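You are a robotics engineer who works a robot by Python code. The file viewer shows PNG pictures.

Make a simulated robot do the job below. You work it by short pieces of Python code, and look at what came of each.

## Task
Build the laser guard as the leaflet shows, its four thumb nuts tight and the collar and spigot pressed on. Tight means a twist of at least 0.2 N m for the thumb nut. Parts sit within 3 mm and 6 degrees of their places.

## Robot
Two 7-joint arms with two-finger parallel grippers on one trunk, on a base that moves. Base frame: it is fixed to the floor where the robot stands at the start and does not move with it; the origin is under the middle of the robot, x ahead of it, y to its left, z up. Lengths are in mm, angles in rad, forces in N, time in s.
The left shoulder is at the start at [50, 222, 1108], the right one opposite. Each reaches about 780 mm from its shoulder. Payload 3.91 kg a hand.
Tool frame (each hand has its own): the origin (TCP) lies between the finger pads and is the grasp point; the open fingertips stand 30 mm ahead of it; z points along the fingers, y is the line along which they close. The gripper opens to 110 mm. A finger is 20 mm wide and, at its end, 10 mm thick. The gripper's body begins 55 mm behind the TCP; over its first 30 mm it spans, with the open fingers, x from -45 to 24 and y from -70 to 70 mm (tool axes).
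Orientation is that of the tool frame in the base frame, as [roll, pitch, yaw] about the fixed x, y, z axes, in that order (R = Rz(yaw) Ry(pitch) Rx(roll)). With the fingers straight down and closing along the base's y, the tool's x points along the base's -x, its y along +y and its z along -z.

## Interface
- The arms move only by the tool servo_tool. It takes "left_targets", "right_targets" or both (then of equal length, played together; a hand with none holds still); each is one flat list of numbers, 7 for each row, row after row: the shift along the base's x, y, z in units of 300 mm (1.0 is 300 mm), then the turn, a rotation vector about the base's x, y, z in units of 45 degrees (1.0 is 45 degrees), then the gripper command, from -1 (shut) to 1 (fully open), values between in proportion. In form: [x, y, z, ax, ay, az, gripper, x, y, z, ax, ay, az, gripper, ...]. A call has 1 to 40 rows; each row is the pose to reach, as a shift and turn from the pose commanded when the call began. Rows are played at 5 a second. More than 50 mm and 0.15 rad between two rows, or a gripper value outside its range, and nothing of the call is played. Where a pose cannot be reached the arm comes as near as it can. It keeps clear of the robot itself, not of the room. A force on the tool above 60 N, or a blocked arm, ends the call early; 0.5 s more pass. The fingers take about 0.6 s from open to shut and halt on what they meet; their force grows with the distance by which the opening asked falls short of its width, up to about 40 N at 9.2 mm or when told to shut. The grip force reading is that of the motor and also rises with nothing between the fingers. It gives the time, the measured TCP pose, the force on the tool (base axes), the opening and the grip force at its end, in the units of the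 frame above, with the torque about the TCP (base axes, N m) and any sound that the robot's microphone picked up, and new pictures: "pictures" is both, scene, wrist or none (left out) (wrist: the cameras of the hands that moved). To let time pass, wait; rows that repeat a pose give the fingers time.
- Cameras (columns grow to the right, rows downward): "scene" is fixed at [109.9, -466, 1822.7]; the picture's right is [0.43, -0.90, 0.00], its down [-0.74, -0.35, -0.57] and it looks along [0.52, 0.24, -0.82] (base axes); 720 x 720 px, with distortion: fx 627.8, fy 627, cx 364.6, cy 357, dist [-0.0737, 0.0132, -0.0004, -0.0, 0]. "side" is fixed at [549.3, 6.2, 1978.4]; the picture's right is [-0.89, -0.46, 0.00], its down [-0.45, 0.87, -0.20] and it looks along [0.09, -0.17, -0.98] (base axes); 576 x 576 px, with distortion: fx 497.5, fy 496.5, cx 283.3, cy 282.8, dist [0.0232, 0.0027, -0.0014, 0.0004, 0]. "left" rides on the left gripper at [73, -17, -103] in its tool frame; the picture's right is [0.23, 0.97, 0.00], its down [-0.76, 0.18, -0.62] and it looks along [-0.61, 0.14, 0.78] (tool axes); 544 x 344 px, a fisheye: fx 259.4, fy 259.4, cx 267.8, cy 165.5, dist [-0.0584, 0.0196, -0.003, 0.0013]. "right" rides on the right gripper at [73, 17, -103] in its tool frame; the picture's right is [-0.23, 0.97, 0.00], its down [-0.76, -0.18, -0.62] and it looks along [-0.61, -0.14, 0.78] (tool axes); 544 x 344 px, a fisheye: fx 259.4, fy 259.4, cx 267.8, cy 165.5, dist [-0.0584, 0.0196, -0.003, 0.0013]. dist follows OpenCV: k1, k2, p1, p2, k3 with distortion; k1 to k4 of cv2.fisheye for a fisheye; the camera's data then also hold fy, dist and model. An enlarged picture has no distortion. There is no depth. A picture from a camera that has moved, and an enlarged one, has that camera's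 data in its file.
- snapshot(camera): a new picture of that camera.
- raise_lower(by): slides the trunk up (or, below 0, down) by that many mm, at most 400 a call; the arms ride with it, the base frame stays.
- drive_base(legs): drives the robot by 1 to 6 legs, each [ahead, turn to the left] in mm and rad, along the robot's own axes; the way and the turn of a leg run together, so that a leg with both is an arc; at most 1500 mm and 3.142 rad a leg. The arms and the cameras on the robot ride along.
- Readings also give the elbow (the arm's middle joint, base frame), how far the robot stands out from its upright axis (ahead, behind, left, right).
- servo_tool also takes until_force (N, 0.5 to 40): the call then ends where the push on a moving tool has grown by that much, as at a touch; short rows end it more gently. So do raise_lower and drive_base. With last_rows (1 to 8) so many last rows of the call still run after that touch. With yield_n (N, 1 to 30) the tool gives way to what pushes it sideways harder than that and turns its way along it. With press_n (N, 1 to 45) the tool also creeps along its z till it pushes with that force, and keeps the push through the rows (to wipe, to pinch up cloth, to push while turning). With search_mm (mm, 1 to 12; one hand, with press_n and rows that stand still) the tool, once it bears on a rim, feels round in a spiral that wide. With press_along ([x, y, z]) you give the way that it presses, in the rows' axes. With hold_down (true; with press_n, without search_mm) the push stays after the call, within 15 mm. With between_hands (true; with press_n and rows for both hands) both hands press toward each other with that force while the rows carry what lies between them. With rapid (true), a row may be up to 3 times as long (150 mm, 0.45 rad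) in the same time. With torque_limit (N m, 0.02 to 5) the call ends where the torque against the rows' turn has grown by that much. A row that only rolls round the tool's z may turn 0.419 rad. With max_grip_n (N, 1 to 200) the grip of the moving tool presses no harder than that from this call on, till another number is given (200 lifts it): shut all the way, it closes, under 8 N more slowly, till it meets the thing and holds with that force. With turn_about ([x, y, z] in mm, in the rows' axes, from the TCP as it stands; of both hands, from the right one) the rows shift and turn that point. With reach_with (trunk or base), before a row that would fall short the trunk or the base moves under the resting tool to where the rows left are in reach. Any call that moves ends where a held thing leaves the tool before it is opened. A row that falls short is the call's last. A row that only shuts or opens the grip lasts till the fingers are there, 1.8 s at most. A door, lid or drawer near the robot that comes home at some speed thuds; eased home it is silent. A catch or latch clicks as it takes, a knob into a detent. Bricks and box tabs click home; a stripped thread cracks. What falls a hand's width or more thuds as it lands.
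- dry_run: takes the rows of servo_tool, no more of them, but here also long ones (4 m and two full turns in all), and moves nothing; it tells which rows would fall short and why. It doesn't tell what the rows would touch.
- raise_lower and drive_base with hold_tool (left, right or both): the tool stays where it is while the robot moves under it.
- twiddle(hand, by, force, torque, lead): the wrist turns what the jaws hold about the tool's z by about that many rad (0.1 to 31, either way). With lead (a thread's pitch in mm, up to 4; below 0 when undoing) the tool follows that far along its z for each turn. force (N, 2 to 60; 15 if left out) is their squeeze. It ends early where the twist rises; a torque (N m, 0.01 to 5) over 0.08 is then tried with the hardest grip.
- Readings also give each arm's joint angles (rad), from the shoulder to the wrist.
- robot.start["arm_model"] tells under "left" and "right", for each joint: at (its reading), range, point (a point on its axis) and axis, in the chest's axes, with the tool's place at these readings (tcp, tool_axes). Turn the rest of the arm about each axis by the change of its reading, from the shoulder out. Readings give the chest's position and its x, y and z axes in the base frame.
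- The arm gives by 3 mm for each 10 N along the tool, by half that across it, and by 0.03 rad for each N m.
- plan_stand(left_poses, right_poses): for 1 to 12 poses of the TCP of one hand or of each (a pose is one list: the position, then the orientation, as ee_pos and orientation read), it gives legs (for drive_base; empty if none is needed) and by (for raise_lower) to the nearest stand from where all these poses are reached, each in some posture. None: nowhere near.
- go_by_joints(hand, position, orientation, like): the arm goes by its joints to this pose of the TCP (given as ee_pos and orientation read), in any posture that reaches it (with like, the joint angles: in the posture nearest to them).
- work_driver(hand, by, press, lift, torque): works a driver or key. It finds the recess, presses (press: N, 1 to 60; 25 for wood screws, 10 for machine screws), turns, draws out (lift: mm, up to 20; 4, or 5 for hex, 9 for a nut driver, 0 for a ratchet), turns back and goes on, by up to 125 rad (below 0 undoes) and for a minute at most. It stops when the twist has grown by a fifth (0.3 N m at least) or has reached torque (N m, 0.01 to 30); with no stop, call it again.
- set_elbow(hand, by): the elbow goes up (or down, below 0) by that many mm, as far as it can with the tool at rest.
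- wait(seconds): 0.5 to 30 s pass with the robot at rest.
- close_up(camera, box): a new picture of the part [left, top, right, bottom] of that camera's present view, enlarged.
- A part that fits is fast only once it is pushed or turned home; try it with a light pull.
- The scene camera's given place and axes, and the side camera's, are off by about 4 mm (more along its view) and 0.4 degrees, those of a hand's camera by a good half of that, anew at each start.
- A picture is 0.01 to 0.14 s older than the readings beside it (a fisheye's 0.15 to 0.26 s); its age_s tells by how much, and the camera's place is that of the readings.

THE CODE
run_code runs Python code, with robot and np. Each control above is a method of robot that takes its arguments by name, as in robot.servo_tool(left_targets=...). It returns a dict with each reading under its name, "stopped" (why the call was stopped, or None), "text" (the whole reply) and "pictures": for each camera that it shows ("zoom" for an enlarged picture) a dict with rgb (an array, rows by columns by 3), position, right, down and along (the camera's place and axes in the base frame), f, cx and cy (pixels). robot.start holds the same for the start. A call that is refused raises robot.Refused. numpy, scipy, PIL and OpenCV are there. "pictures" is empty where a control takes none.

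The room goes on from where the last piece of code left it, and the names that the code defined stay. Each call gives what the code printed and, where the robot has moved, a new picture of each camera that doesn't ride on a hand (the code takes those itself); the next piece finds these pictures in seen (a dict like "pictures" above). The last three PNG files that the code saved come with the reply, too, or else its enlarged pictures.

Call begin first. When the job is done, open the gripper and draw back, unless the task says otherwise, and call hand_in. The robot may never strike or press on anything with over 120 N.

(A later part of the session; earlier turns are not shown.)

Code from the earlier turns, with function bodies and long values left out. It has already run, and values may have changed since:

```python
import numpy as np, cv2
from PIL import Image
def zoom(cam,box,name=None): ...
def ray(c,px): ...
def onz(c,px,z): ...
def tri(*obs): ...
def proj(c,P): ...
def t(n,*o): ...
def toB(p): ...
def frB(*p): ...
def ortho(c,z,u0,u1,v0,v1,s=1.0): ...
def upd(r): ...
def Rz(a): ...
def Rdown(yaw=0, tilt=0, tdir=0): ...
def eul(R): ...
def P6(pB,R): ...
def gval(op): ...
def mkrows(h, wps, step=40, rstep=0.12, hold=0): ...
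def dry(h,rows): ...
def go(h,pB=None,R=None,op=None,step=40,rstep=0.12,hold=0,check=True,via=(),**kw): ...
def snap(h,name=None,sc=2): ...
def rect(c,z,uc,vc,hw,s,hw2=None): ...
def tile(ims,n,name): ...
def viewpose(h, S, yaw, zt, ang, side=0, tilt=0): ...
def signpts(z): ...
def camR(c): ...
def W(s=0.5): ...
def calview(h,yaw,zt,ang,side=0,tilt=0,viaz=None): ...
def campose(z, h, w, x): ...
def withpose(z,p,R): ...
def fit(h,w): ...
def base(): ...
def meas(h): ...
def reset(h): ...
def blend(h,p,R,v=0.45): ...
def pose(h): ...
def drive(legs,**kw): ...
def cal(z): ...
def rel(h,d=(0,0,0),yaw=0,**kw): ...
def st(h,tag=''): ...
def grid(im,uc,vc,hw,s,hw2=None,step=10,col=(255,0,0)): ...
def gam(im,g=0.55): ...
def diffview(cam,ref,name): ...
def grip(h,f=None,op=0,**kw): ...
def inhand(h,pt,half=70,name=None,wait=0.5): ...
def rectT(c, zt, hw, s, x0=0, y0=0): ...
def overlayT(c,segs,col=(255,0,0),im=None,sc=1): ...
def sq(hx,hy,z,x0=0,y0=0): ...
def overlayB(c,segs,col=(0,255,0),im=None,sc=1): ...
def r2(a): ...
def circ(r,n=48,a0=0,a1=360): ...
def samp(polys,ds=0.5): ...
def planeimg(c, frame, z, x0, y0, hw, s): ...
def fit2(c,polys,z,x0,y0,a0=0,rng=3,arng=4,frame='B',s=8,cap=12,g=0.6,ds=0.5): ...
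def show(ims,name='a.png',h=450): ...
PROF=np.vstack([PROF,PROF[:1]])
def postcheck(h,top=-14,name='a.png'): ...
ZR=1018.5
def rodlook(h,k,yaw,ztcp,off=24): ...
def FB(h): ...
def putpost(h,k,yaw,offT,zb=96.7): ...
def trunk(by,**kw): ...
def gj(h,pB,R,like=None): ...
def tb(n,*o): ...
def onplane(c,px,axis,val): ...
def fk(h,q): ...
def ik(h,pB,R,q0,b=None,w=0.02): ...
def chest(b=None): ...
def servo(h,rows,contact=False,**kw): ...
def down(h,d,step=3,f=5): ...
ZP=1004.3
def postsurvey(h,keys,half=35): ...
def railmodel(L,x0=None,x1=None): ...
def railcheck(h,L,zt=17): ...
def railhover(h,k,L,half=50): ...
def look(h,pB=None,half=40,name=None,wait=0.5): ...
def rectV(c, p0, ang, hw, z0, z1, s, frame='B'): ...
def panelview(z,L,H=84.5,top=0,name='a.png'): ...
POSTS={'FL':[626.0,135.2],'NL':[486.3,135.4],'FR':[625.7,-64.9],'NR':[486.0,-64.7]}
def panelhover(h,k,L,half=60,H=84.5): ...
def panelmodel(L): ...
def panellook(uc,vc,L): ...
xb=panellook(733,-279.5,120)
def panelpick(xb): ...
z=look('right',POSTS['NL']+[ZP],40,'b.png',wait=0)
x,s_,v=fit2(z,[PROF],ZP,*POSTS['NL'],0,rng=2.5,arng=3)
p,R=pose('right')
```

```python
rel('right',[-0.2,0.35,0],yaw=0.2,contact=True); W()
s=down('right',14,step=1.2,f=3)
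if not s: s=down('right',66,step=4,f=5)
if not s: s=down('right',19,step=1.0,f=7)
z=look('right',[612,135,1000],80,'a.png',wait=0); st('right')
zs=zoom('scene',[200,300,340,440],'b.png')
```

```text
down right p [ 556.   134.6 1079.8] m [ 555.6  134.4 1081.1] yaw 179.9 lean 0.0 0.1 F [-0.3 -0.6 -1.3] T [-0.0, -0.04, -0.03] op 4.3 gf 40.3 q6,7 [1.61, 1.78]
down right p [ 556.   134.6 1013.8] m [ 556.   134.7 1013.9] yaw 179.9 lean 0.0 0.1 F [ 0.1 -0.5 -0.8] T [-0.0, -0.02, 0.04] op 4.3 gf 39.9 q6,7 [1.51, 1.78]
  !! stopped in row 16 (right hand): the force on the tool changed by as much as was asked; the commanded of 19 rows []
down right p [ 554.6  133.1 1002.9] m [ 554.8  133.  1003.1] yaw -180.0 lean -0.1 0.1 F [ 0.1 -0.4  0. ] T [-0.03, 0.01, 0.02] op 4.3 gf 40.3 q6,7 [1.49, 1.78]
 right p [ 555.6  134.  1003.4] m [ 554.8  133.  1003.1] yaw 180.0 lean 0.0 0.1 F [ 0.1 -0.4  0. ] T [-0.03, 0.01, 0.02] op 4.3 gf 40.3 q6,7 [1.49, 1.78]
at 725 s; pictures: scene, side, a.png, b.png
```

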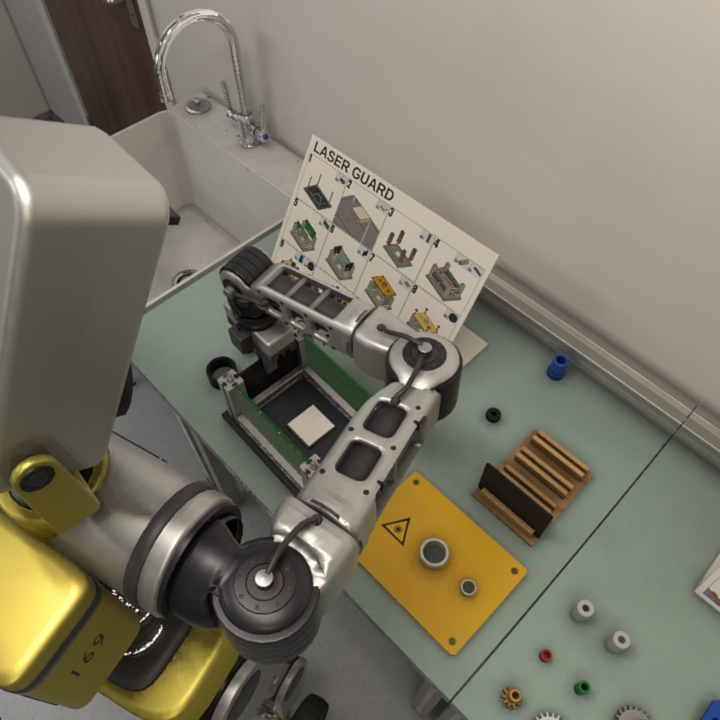

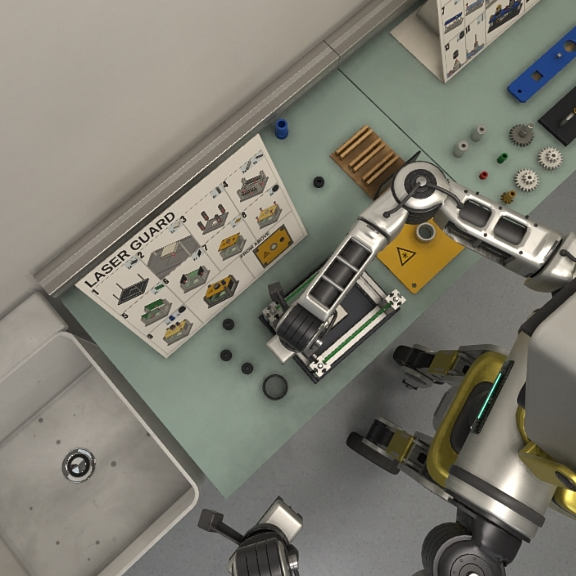

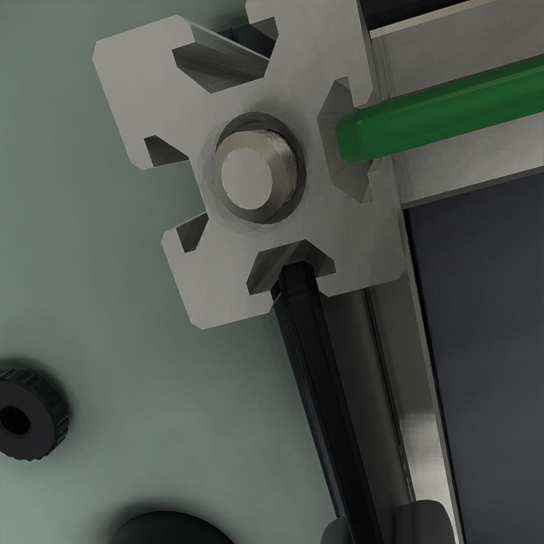

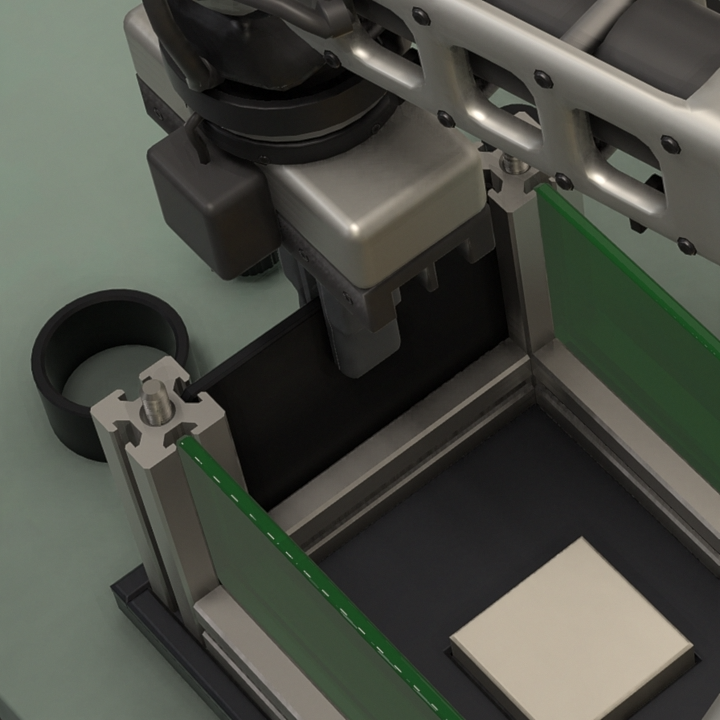

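```python
grip('right',op=25); rel('right',[0,0,40],step=10); rel('right',[0,0,80],step=30)
xb=panellook(688.3,-281.5,120)
assert np.linalg.norm(xb[:2]-[688.3,-281.5])<2.2
Image.open('a.png').save('b.png')
panelpick(xb)
go('right',[556.0,-65.2,1137],Rdown(-180.1),step=30); go('right',[556.0,-65.2,1094],Rdown(-180.1),step=15)
pt=panelhover('right','FR',120,55)
print(dry('right',mkrows('right',[(pose('right')[0]-[0,0,100],None,None)],step=10))['text'])
```

```text
right p [ 688.7 -279.9 1040.2] m [ 688.3 -278.8 1040.9] yaw -88.7 lean 0.2 -0.0 F [ 0.1 -0.5  0. ] T [-0.02, -0.01, 0.03] op 25.3 gf 0.0 q6,7 [1.56, -0.76]
[ 688.5 -280.6  -88.8] 2.054237088097177
 right p [ 688.7 -280.9  971.1] m [ 688.6 -281.6  971.2] yaw -88.9 lean 0.1 -0.0 F [ 0.2  0.4 -0.4] T [0.03, -0.03, -0.03] op 25.3 gf 0.0 q6,7 [1.38, -0.75]
grip right p [ 688.7 -280.9  971.1] m [ 688.4 -281.5  971.2] yaw -88.9 lean 0.1 -0.0 F [-0.5  1.  -0.6] T [-0.03, 0.08, 0.06] op 4.2 gf 40.4 q6,7 [1.38, -0.75]
 right p [ 688.8 -281.  1001. ] m [ 689.  -281.4 1000.7] yaw -89.0 lean 0.1 -0.0 F [-0.3  0.3 -0.6] T [-0.01, -0.0, 0.03] op 4.2 gf 40.1 q6,7 [1.46, -0.75]
 right p [ 556.3  -65.  1093.4] m [ 555.5  -65.4 1093.8] yaw 179.8 lean -0.1 0.0 F [ 0.1  0.8 -0.7] T [0.01, -0.04, 0.02] op 4.2 gf 39.9 q6,7 [1.67, 1.74]
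post [626.2 -65.2  -0.2] 2.02 in tool [70.01, 0.03, 89.06]
every row is in reach
at 747 s; pictures: scene, side, b.png, a.png
```

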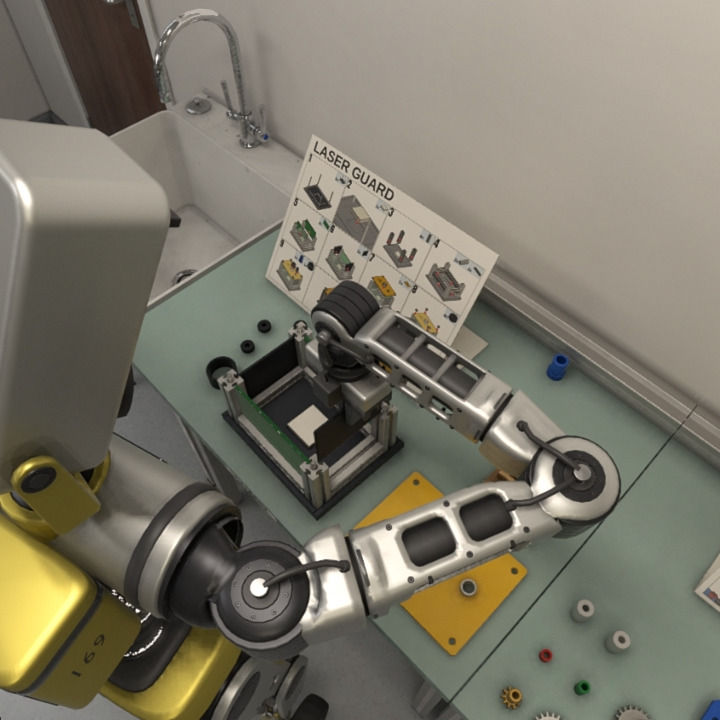

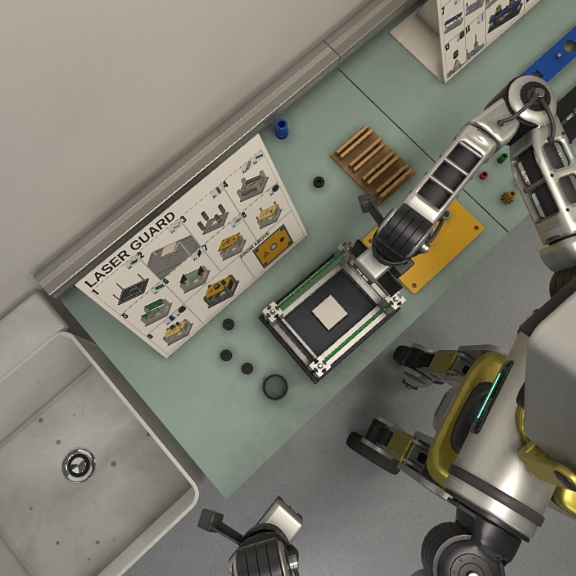

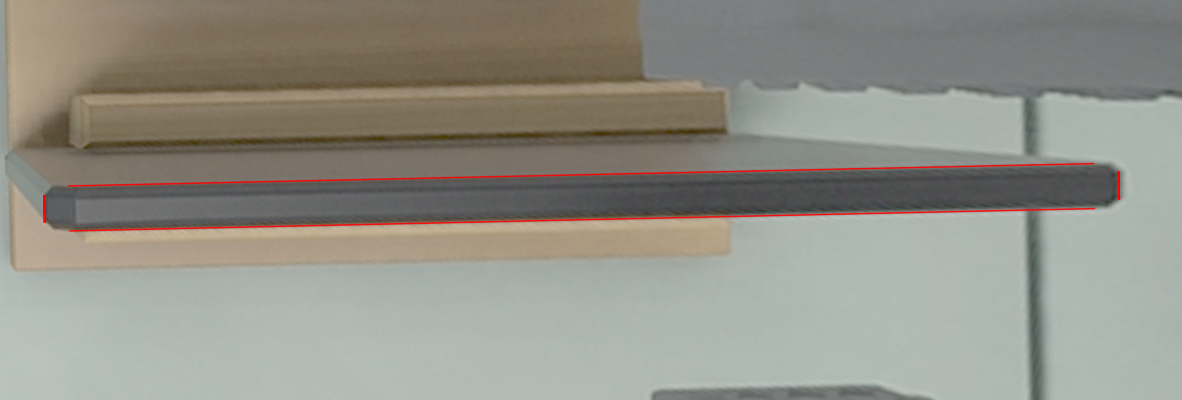

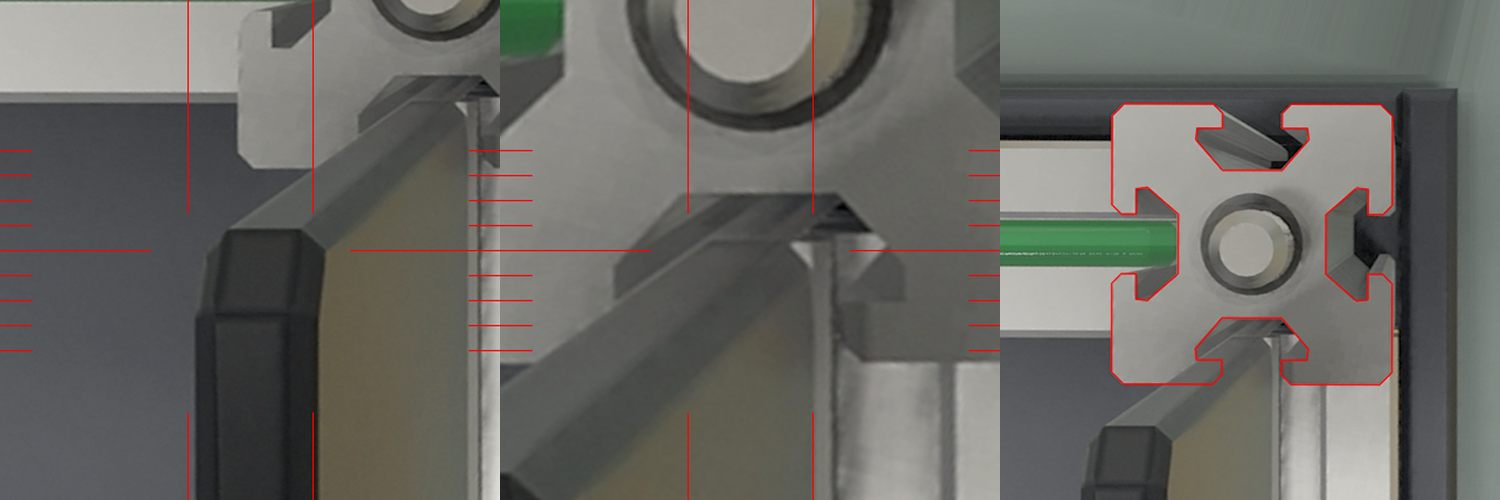

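```python
rel('right',[-0.35,0.0,0],yaw=0.1,contact=True); W()
s=down('right',14,step=1.2,f=3)
if not s: s=down('right',66,step=4,f=5)
if not s: s=down('right',19,step=1.0,f=7)
zt_=toB(pose('right')[0])[2]; assert zt_<1005.5, zt_
grip('right',op=25); rel('right',[0,0,40],step=10); rel('right',[0,0,80],step=30,op=110)
go('right',[560,35,1160],Rdown(-180))
z=look('right',[565,35,1000],150); st('right')
Image.fromarray(gam(rect(z,1003,556,35,100,4.5,130),0.7)).save('a.png')
go('right',[555,-240,1100],Rdown(-90)); 
zl=look('right',[550,-235,884],150); st('right')
Image.fromarray(grid(rect(zl,884.5,550,-251,95,5,125),550,-251,95,5,125)).save('b.png')
zs=zoom('scene',[205,305,425,525],'c.png')
```

```text
down right p [ 555.9  -65.  1079.4] m [ 555.3  -65.4 1079.2] yaw 179.9 lean -0.1 0.0 F [-0.  -0.2 -0.7] T [0.0, -0.06, 0.05] op 4.2 gf 39.7 q6,7 [1.64, 1.74]
down right p [ 555.9  -65.  1013.4] m [ 555.3  -65.8 1012.9] yaw 179.9 lean -0.1 0.0 F [ 0.8 -0.7 -0.3] T [-0.04, 0.02, 0.0] op 4.2 gf 40.0 q6,7 [1.52, 1.74]
  !! stopped in row 15 (right hand): the force on the tool changed by as much as was asked; the commanded of 19 rows []
down right p [ 556.8  -66.8 1002.4] m [ 556.8  -66.8 1002.4] yaw 179.9 lean -0.2 0.3 F [-0.4 -0.3 -0.1] T [0.02, 0.02, 0.0] op 4.2 gf 40.5 q6,7 [1.51, 1.73]
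 right p [ 559.3   36.  1161.1] m [ 561.    36.3 1161.9] yaw 179.9 lean 0.1 -0.0 F [ 0.   0.  -0.4] T [0.02, 0.02, -0.01] op 110.1 gf 0.0 q6,7 [1.75, 1.8]
 right p [ 555.5 -239.5 1099.6] m [ 555.2 -239.7 1099. ] yaw -90.0 lean 0.0 0.2 F [ 0.8  0.1 -0.9] T [0.02, -0.02, -0.01] op 110.1 gf 0.0 q6,7 [1.72, -0.34]
at 769 s; pictures: scene, side, a.png, b.png, c.png
```

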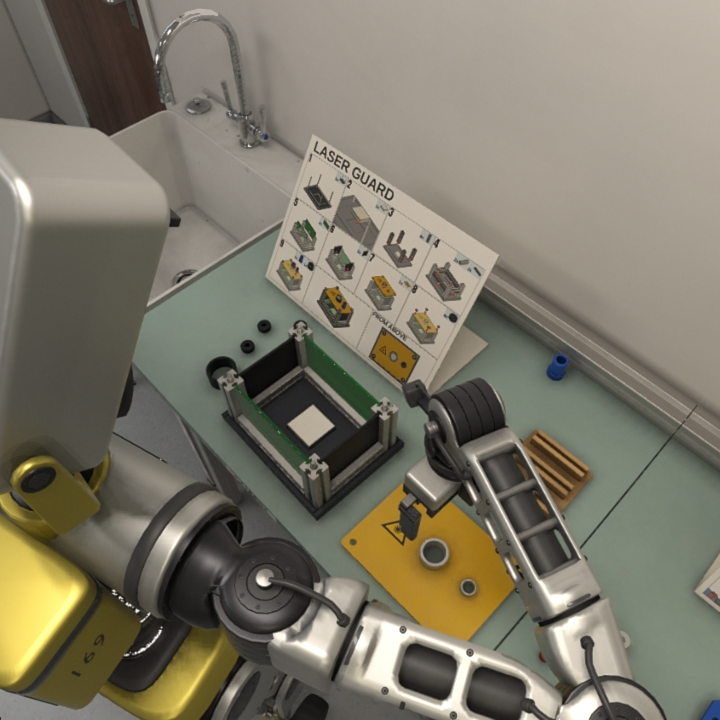

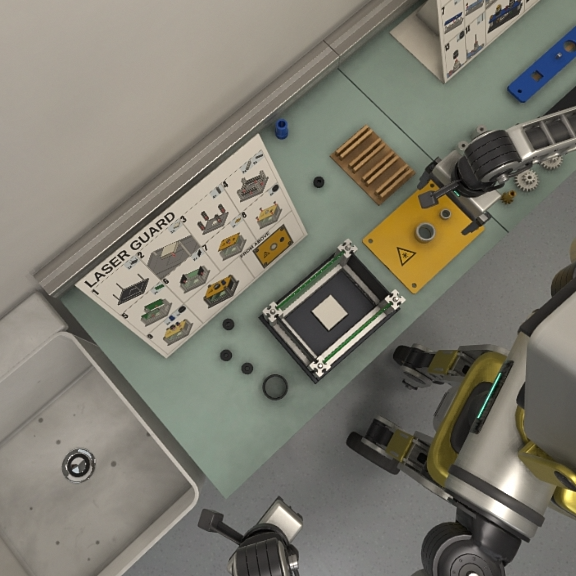

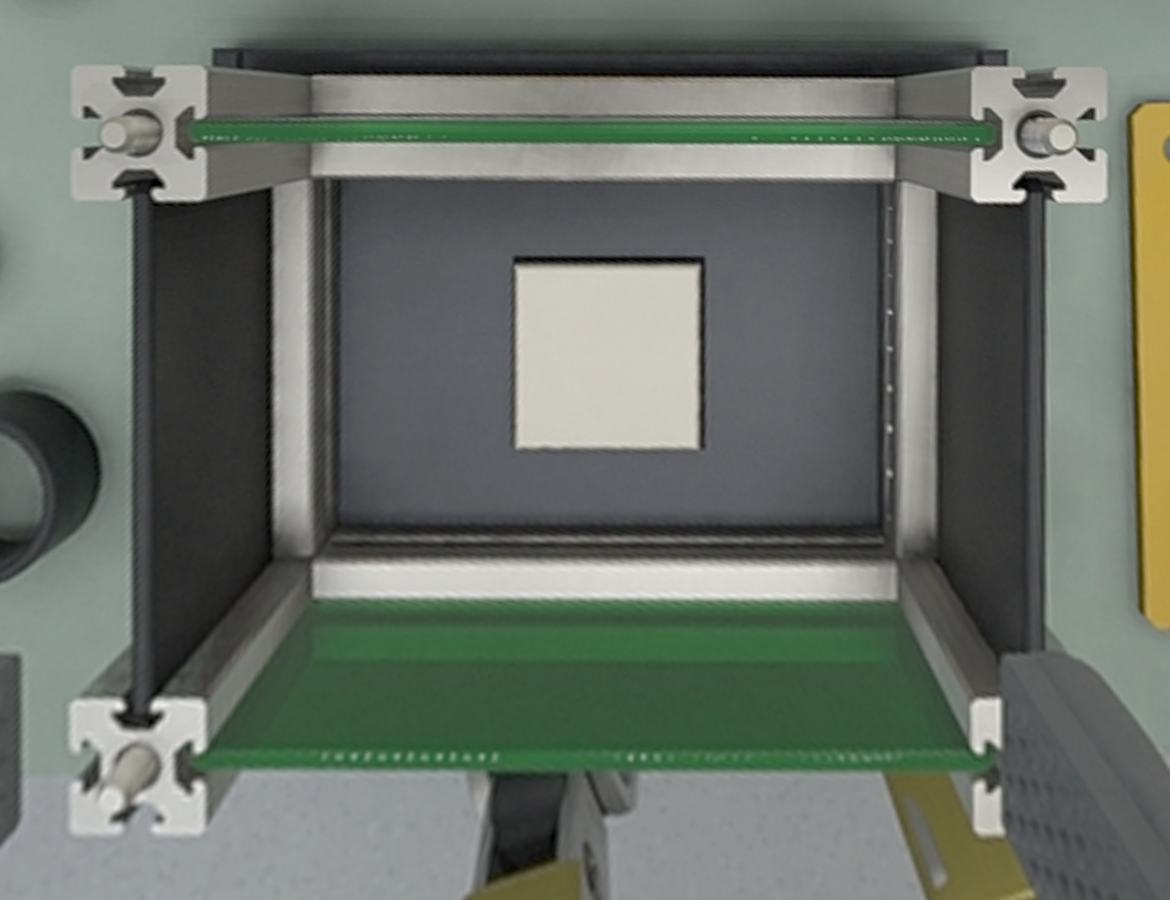

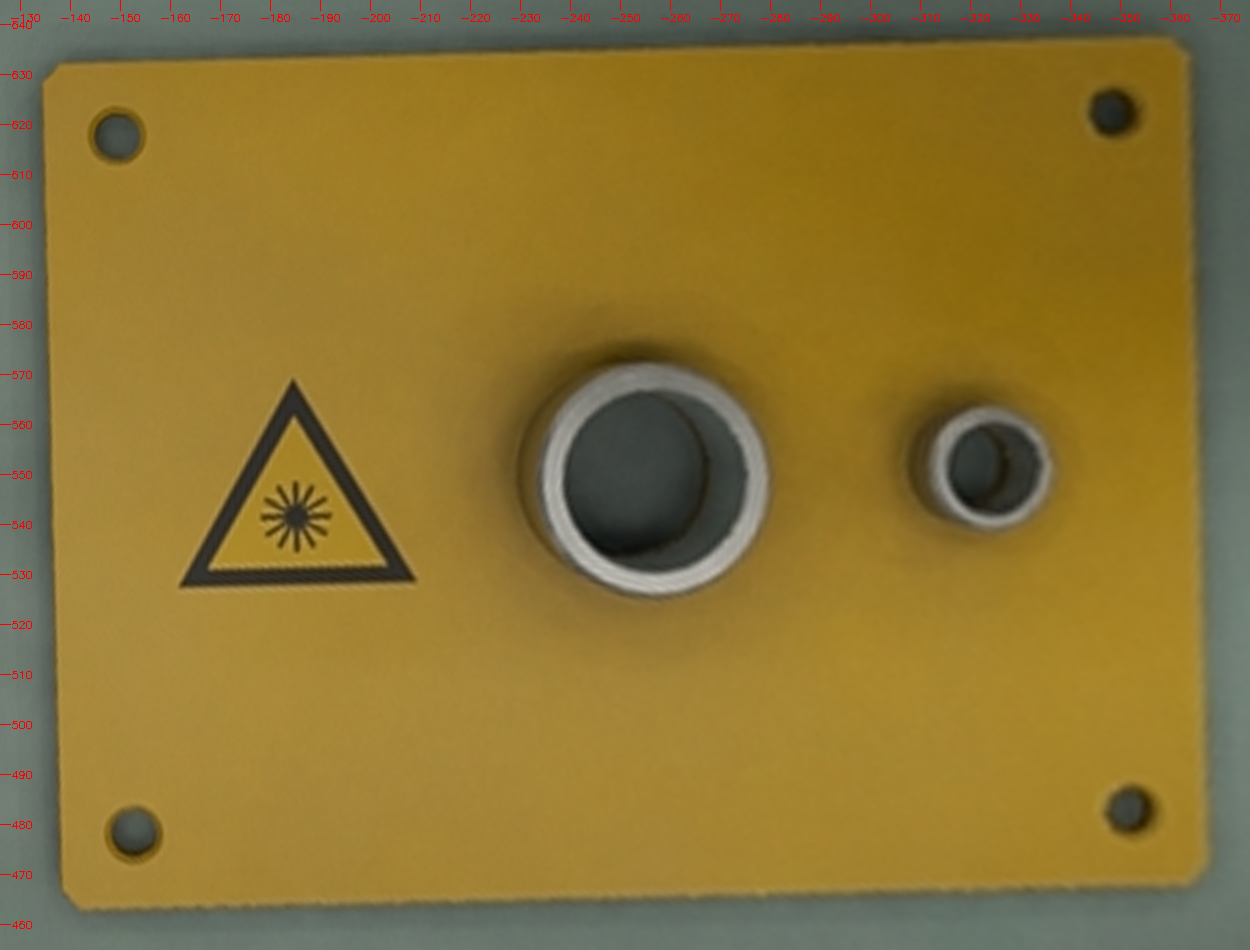

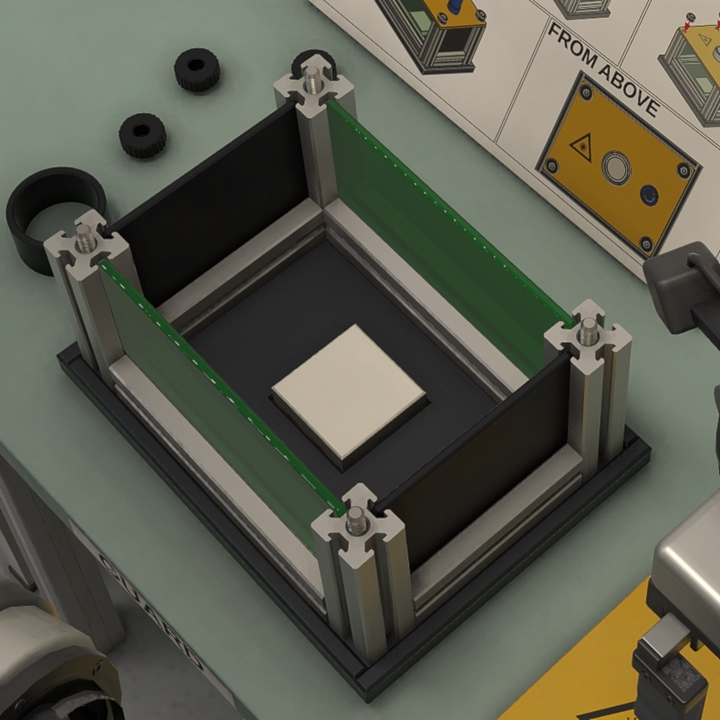

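```python
go('right',[550.3,-250.7,1060],Rdown(-178.65),op=60); go('right',[550.3,-250.7,965],Rdown(-178.65),step=20)
z=look('right',[552,-251,900],65); st('right')
best=max([(fit2(z,[circ(r1),circ(16.8)],zz,550.3,-250.7,arng=0,rng=2.5),zz,r1) for zz in (902,903.5,905) for r1 in (20.2,20.8,21.4)],key=lambda r:r[0][1]); print(best[0][:2],best[1:])
show([z['rgb'],best[0][2]],'a.png',600)
hs=[]
for hp in ([617.8,-149.4],[622.3,-348.7]):
    zz=look('right',hp+[884.5],35,wait=0); x,s_,v=fit2(zz,[circ(5.7)],884.5,*hp,arng=0,rng=2.5,s=12); print(x,s_); hs.append((x[:2],v))
d=hs[1][0]-hs[0][0]; ang=np.degrees(np.arctan2(d[0],-d[1])); cen=(hs[0][0]+hs[1][0])/2-r2(ang)@[70,0]; print(np.linalg.norm(d),ang,cen)
show([h_[1] for h_ in hs],'b.png',400)
```

```text
right p [ 550.6 -251.   965.5] m [ 549.9 -251.1  966.6] yaw -178.5 lean 0.1 -0.1 F [-0.1 -0.  -0.2] T [0.0, -0.03, 0.0] op 59.4 gf 0.0 q6,7 [1.35, 1.19]
(array([ 549.7, -250.8,    0. ]), 1.228014631514638) (903.5, 21.4)
[ 619.3 -149.2    0. ] 1.214726763832882
[ 623.3 -349.9    0. ] 0.8016813213631048
200.78064946602797 1.1529525995750634 [ 551.3 -250.9]
at 774 s; pictures: scene, side, a.png, b.png
```

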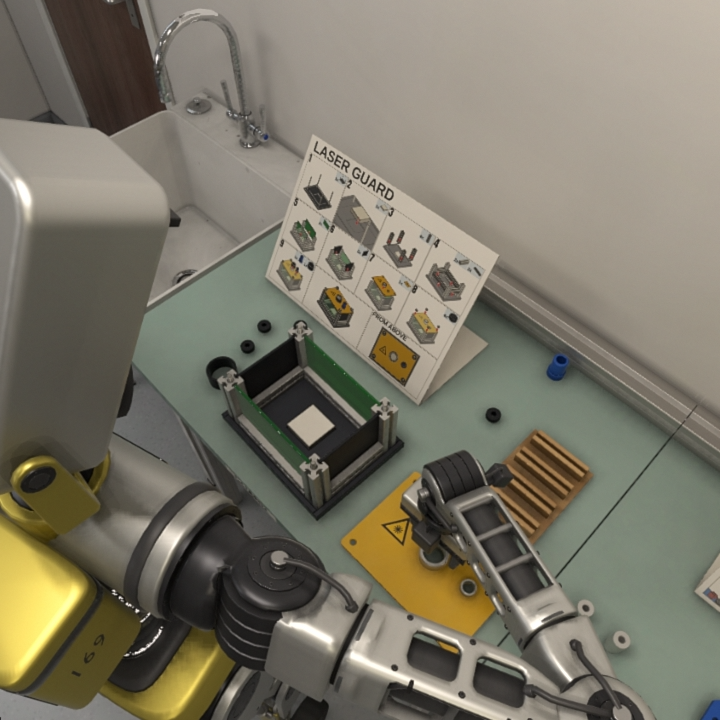

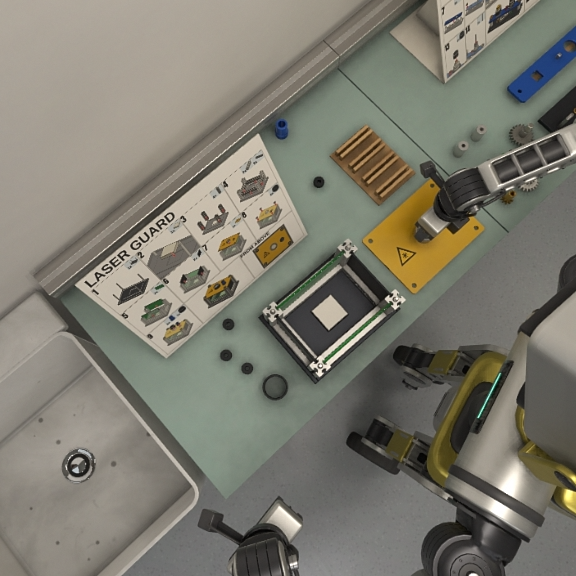

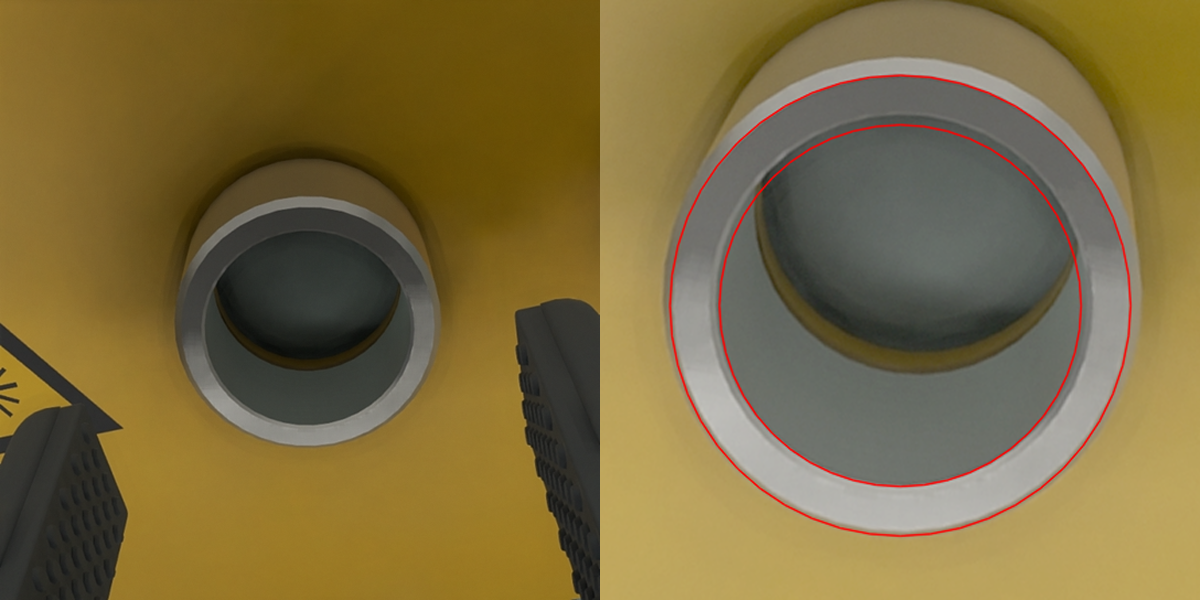

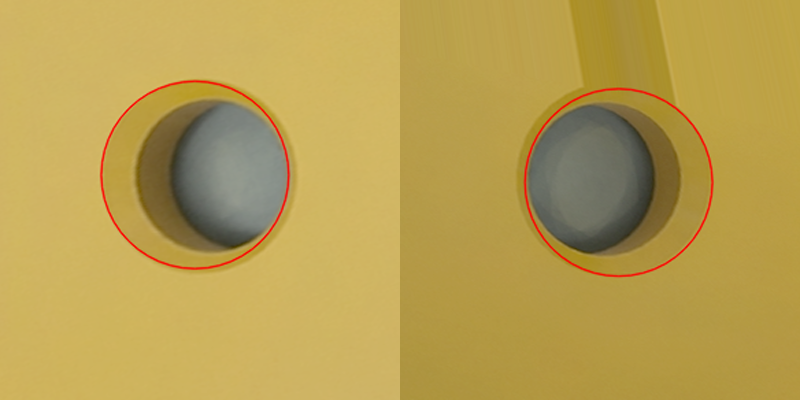

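```python
r=go('right',[550.8,-250.8,917],Rdown(-178.78),step=5,until_force=4); st('right'); assert not r['stopped']
grip('right',40); W(); st('right','grip')
rel('right',[0,0,20],step=5); W(); st('right'); rel('right',[0,0,150],step=25); W(); st('right')
def lidcheck(h,zt=32.5):
    hs=[]
    for i,hp in enumerate(([70,-100],[70,100])):
        zz=inhand(h,[hp[0]-3,hp[1],zt],45,wait=0); x,s_,v=fit2(zz,[circ(5.95)],zt,*hp,arng=0,rng=3,s=12,frame='T'); print(x,s_); hs.append((x[:2],v))
    d=hs[1][0]-hs[0][0]; ang=np.degrees(np.arctan2(-d[0],d[1])); cen=(hs[0][0]+hs[1][0])/2-r2(ang)@[70,0]; print('span %.2f ang %.2f'%(np.linalg.norm(d),ang),cen)
    z=inhand(h,[0,0,13],70,wait=0); x,s_,v=fit2(z,[circ(21),circ(17.2)],zt-19.5,0,0,arng=0,rng=2.5,frame='T'); print('boss',x,s_)
    show([h_[1] for h_ in hs]+[v],'a.png',450); return cen,ang
cen,ang=lidcheck('right')
```

```text
right p [ 550.7 -250.9  917.1] m [ 550.5 -251.1  917.4] yaw -178.8 lean 0.0 -0.1 F [-0.  -0.2 -0.2] T [-0.02, -0.01, 0.0] op 59.4 gf 0.1 q6,7 [1.23, 1.23]
grip right p [ 550.7 -250.9  917.1] m [ 550.7 -251.5  917.2] yaw -178.8 lean 0.0 -0.1 F [ 0.2 -0.1 -0.2] T [-0.03, 0.05, 0.01] op 43.4 gf 40.7 q6,7 [1.23, 1.22]
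 right p [ 550.6 -250.9  937.2] m [ 550.4 -251.1  937.3] yaw -178.8 lean 0.0 -0.1 F [ 0.2 -0.5 -5.9] T [0.01, -0.02, 0.01] op 43.4 gf 39.9 q6,7 [1.28, 1.21]
 right p [ 550.3 -250.7 1086.9] m [ 550.  -250.3 1086.1] yaw -178.9 lean -0.0 -0.1 F [-0.9  1.1 -5.9] T [-0.03, -0.02, -0.02] op 43.4 gf 39.9 q6,7 [1.69, 1.18]
[  70.7 -101.     0. ] 1.4617095324853107
[71.4 99.9  0. ] 1.2327530007448786
span 200.90 ang -0.22 [ 1.1 -0.3]
boss [-0.5 -0.3  0. ] 1.2257663151575937
at 781 s; pictures: scene, side, a.png
```

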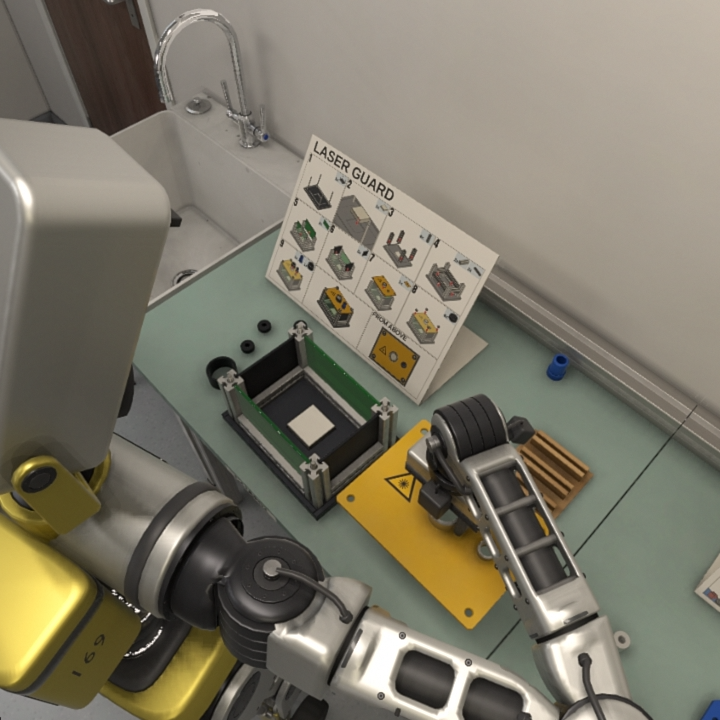

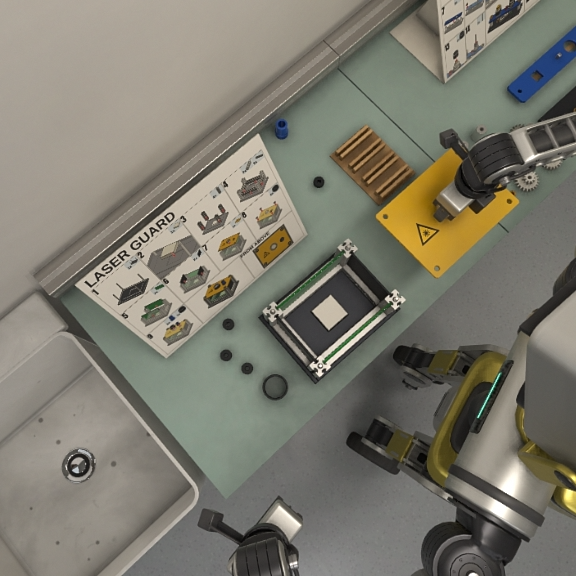

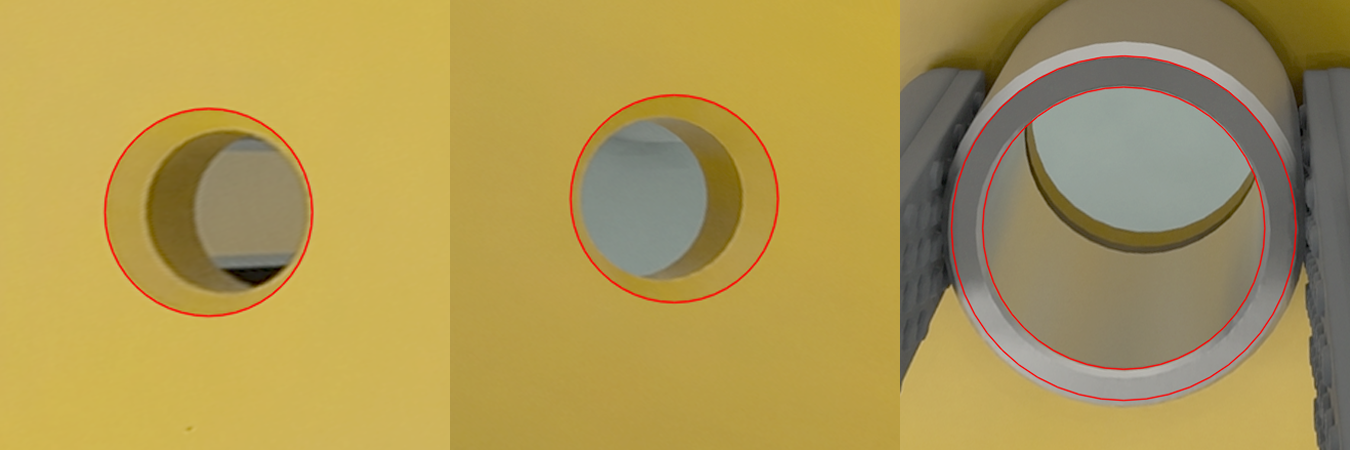

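```python
go('right',[528,34.7,1090],Rdown(-180.3),step=25); go('right',[528,34.7,1066],Rdown(-180.3),step=12); W()
pts=[];ims=[]
for k in ('FL','FR'):
    z=look('right',POSTS[k]+[ZR],55,wait=0); x,s_,v=fit2(z,[circ(2.7)],ZR,*POSTS[k],arng=0,rng=2.5,s=14); print(k,x,s_); pts.append(x[:2]); ims+=[z['rgb'],v]
show(ims,'b.png',400); st('right')
d=pts[1]-pts[0]; ra=np.degrees(np.arctan2(d[0],-d[1])); rc=(pts[0]+pts[1])/2-r2(ra)@[70,0]; print('rods span %.2f ang %.2f'%(np.linalg.norm(d),ra),rc)
cen,ang=lidcheck('right')
```

```text
FL [626.6 132.7   0. ] 0.9991259519606638
FR [627.9 -62.6   0. ] 0.2276948817379222
 right p [ 528.4   34.2 1066.3] m [ 527.5   34.2 1066.4] yaw 179.8 lean -0.0 0.1 F [-1.1  0.  -6. ] T [-0.03, 0.02, -0.02] op 43.4 gf 40.3 q6,7 [1.7, 1.92]
rods span 195.34 ang 0.40 [557.3  34.6]
[  70.7 -101.     0. ] 1.318380091942781
[71.4 99.9  0. ] 1.0846674989138358
span 200.94 ang -0.22 [ 1.1 -0.3]
boss [-0.5 -0.3  0. ] 1.349831905225242
at 785 s; pictures: scene, side, b.png, a.png
```

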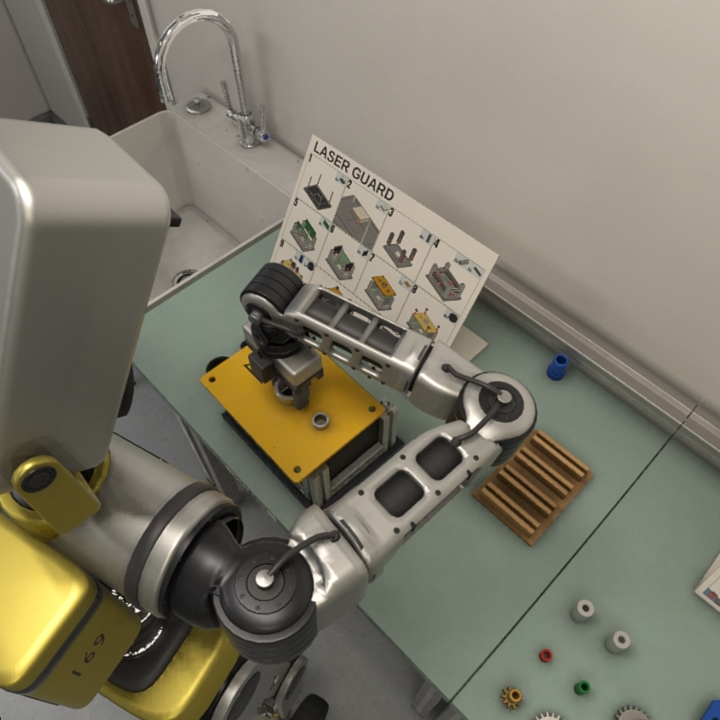

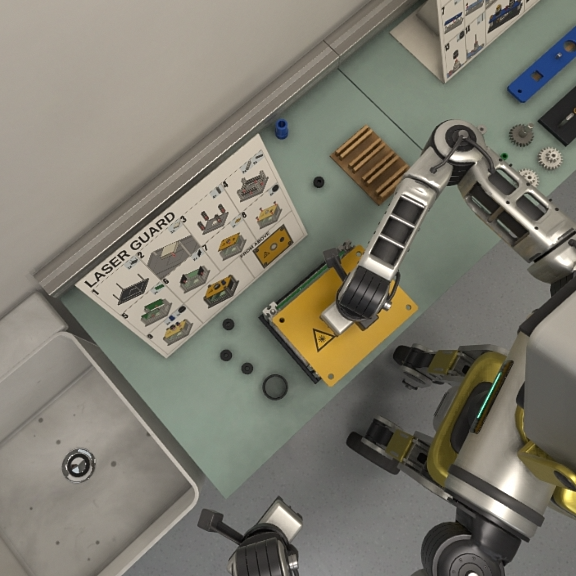

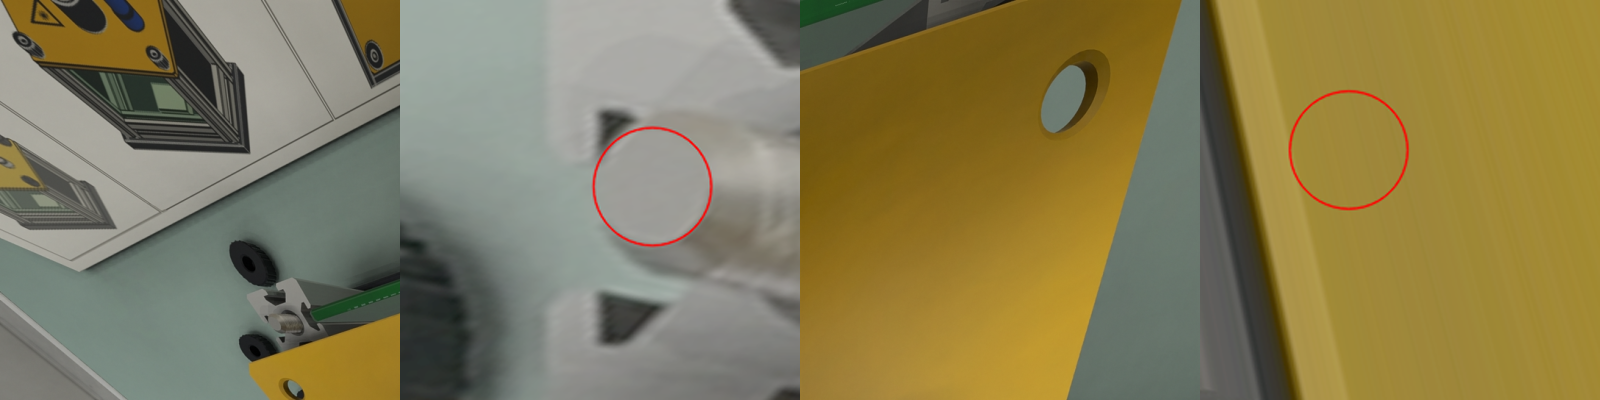

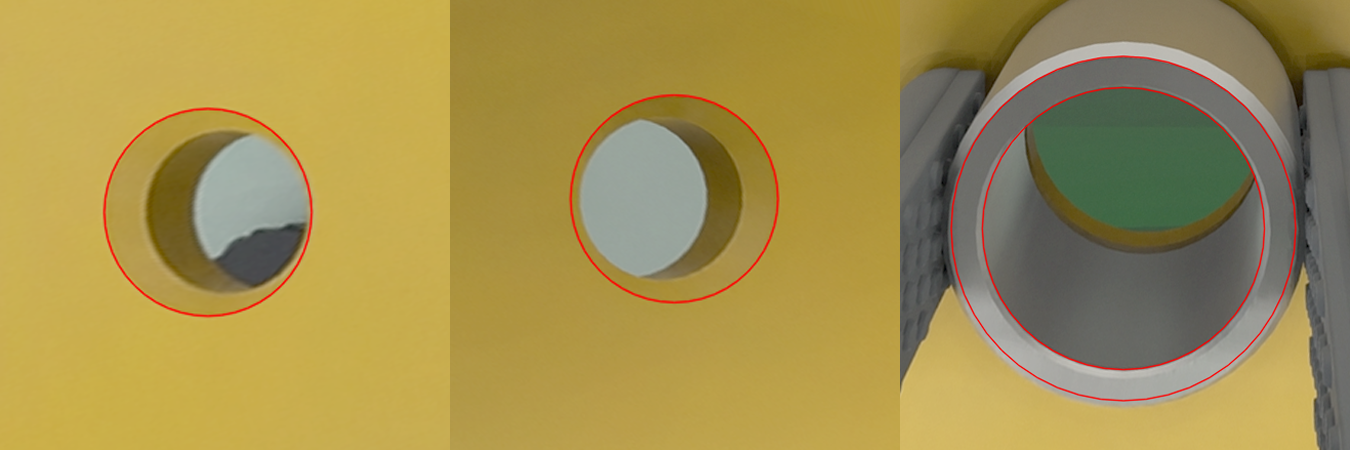

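```python
pts=[];ims=[]
for k,hf in (('FL',55),('FR',110)):
    z=look('right',POSTS[k]+[ZR],hf,wait=0); x,s_,v=fit2(z,[circ(2.7)],ZR,*POSTS[k],arng=0,rng=3,s=14); print(k,x,s_); pts.append(x[:2])
    x2,s2_,v2=fit2(z,[PROF],ZP,*POSTS[k],0,rng=3,arng=2); print('  post',x2,s2_); ims+=[v,v2]
show(ims,'b.png',400); st('right')
d=pts[1]-pts[0]; ra=np.degrees(np.arctan2(d[0],-d[1])); rc=(pts[0]+pts[1])/2-r2(ra)@[70,0]; print('rods span %.2f ang %.2f'%(np.linalg.norm(d),ra),rc)
```

```text
FL [626.6 132.7   0. ] 0.9812699823432403
  post [626.9 133.9  -0. ] 1.3498302218205351
FR [626.  -65.5   0. ] 1.0554909630806906
  post [626.5 -65.2  -0.3] 0.9854202565735382
 right p [ 528.4   34.2 1066.3] m [ 527.5   34.2 1066.4] yaw 179.8 lean -0.0 0.1 F [-1.1  0.  -6. ] T [-0.03, 0.02, -0.02] op 43.4 gf 40.3 q6,7 [1.7, 1.92]
rods span 198.24 ang -0.17 [556.3  33.8]
at 785 s; pictures: b.png
```

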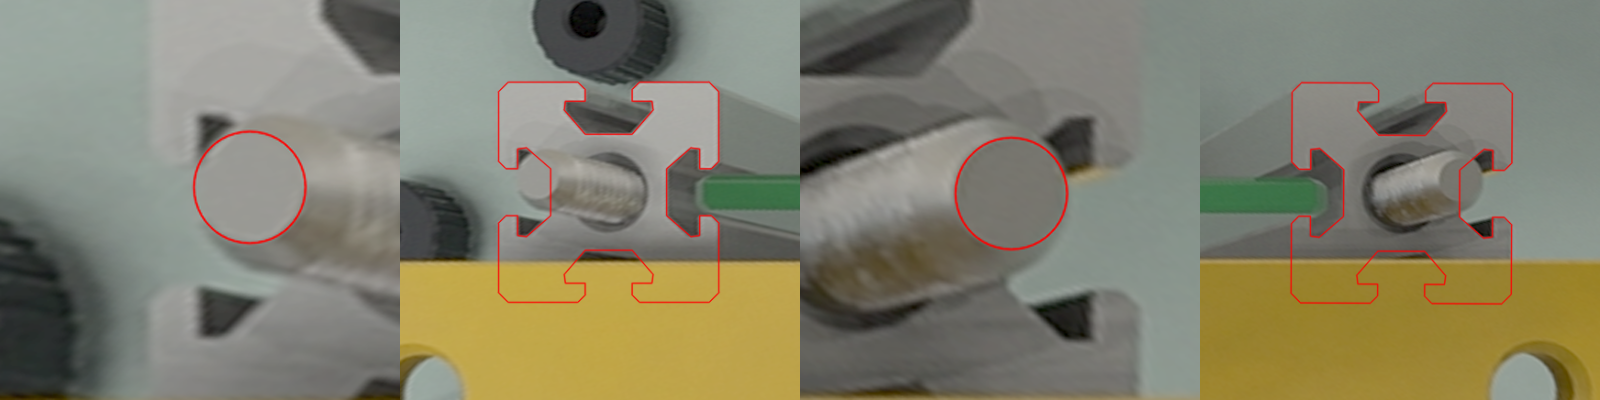

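```python
go('right',[555.45,33.8,1060],Rdown(-180.37),step=8); W(); st('right')
s=down('right',25,step=1.0,f=7)
ims=[]
for hp in ([67,-100,30],[67,100,30]):
    ims.append(inhand('right',hp,45,wait=0)['rgb'])
show(ims,'a.png',500); st('right')
zs=zoom('scene',[205,305,425,525],'c.png')
```

```text
right p [ 555.3   33.5 1059.9] m [ 554.8   32.6 1059.5] yaw 179.7 lean -0.0 0.0 F [ 0.6 -0.9 -6.8] T [-0.02, -0.04, -0.01] op 43.4 gf 39.6 q6,7 [1.69, 1.82]
  !! stopped in row 22 (right hand): the force on the tool changed by as much as was asked; the commanded of 25 rows []
down right p [ 555.7   34.  1041.6] m [ 555.7   34.  1041.7] yaw 179.8 lean -0.1 -0.1 F [-0.4  0.1 -6.1] T [-0.09, -0.0, -0.05] op 43.4 gf 39.4 q6,7 [1.66, 1.82]
 right p [ 556.2   34.1 1041.7] m [ 555.7   34.  1041.7] yaw 179.8 lean -0.1 -0.1 F [-0.4  0.1 -6.1] T [-0.09, -0.0, -0.05] op 43.4 gf 39.4 q6,7 [1.66, 1.82]
at 792 s; pictures: scene, side, a.png, c.png
```

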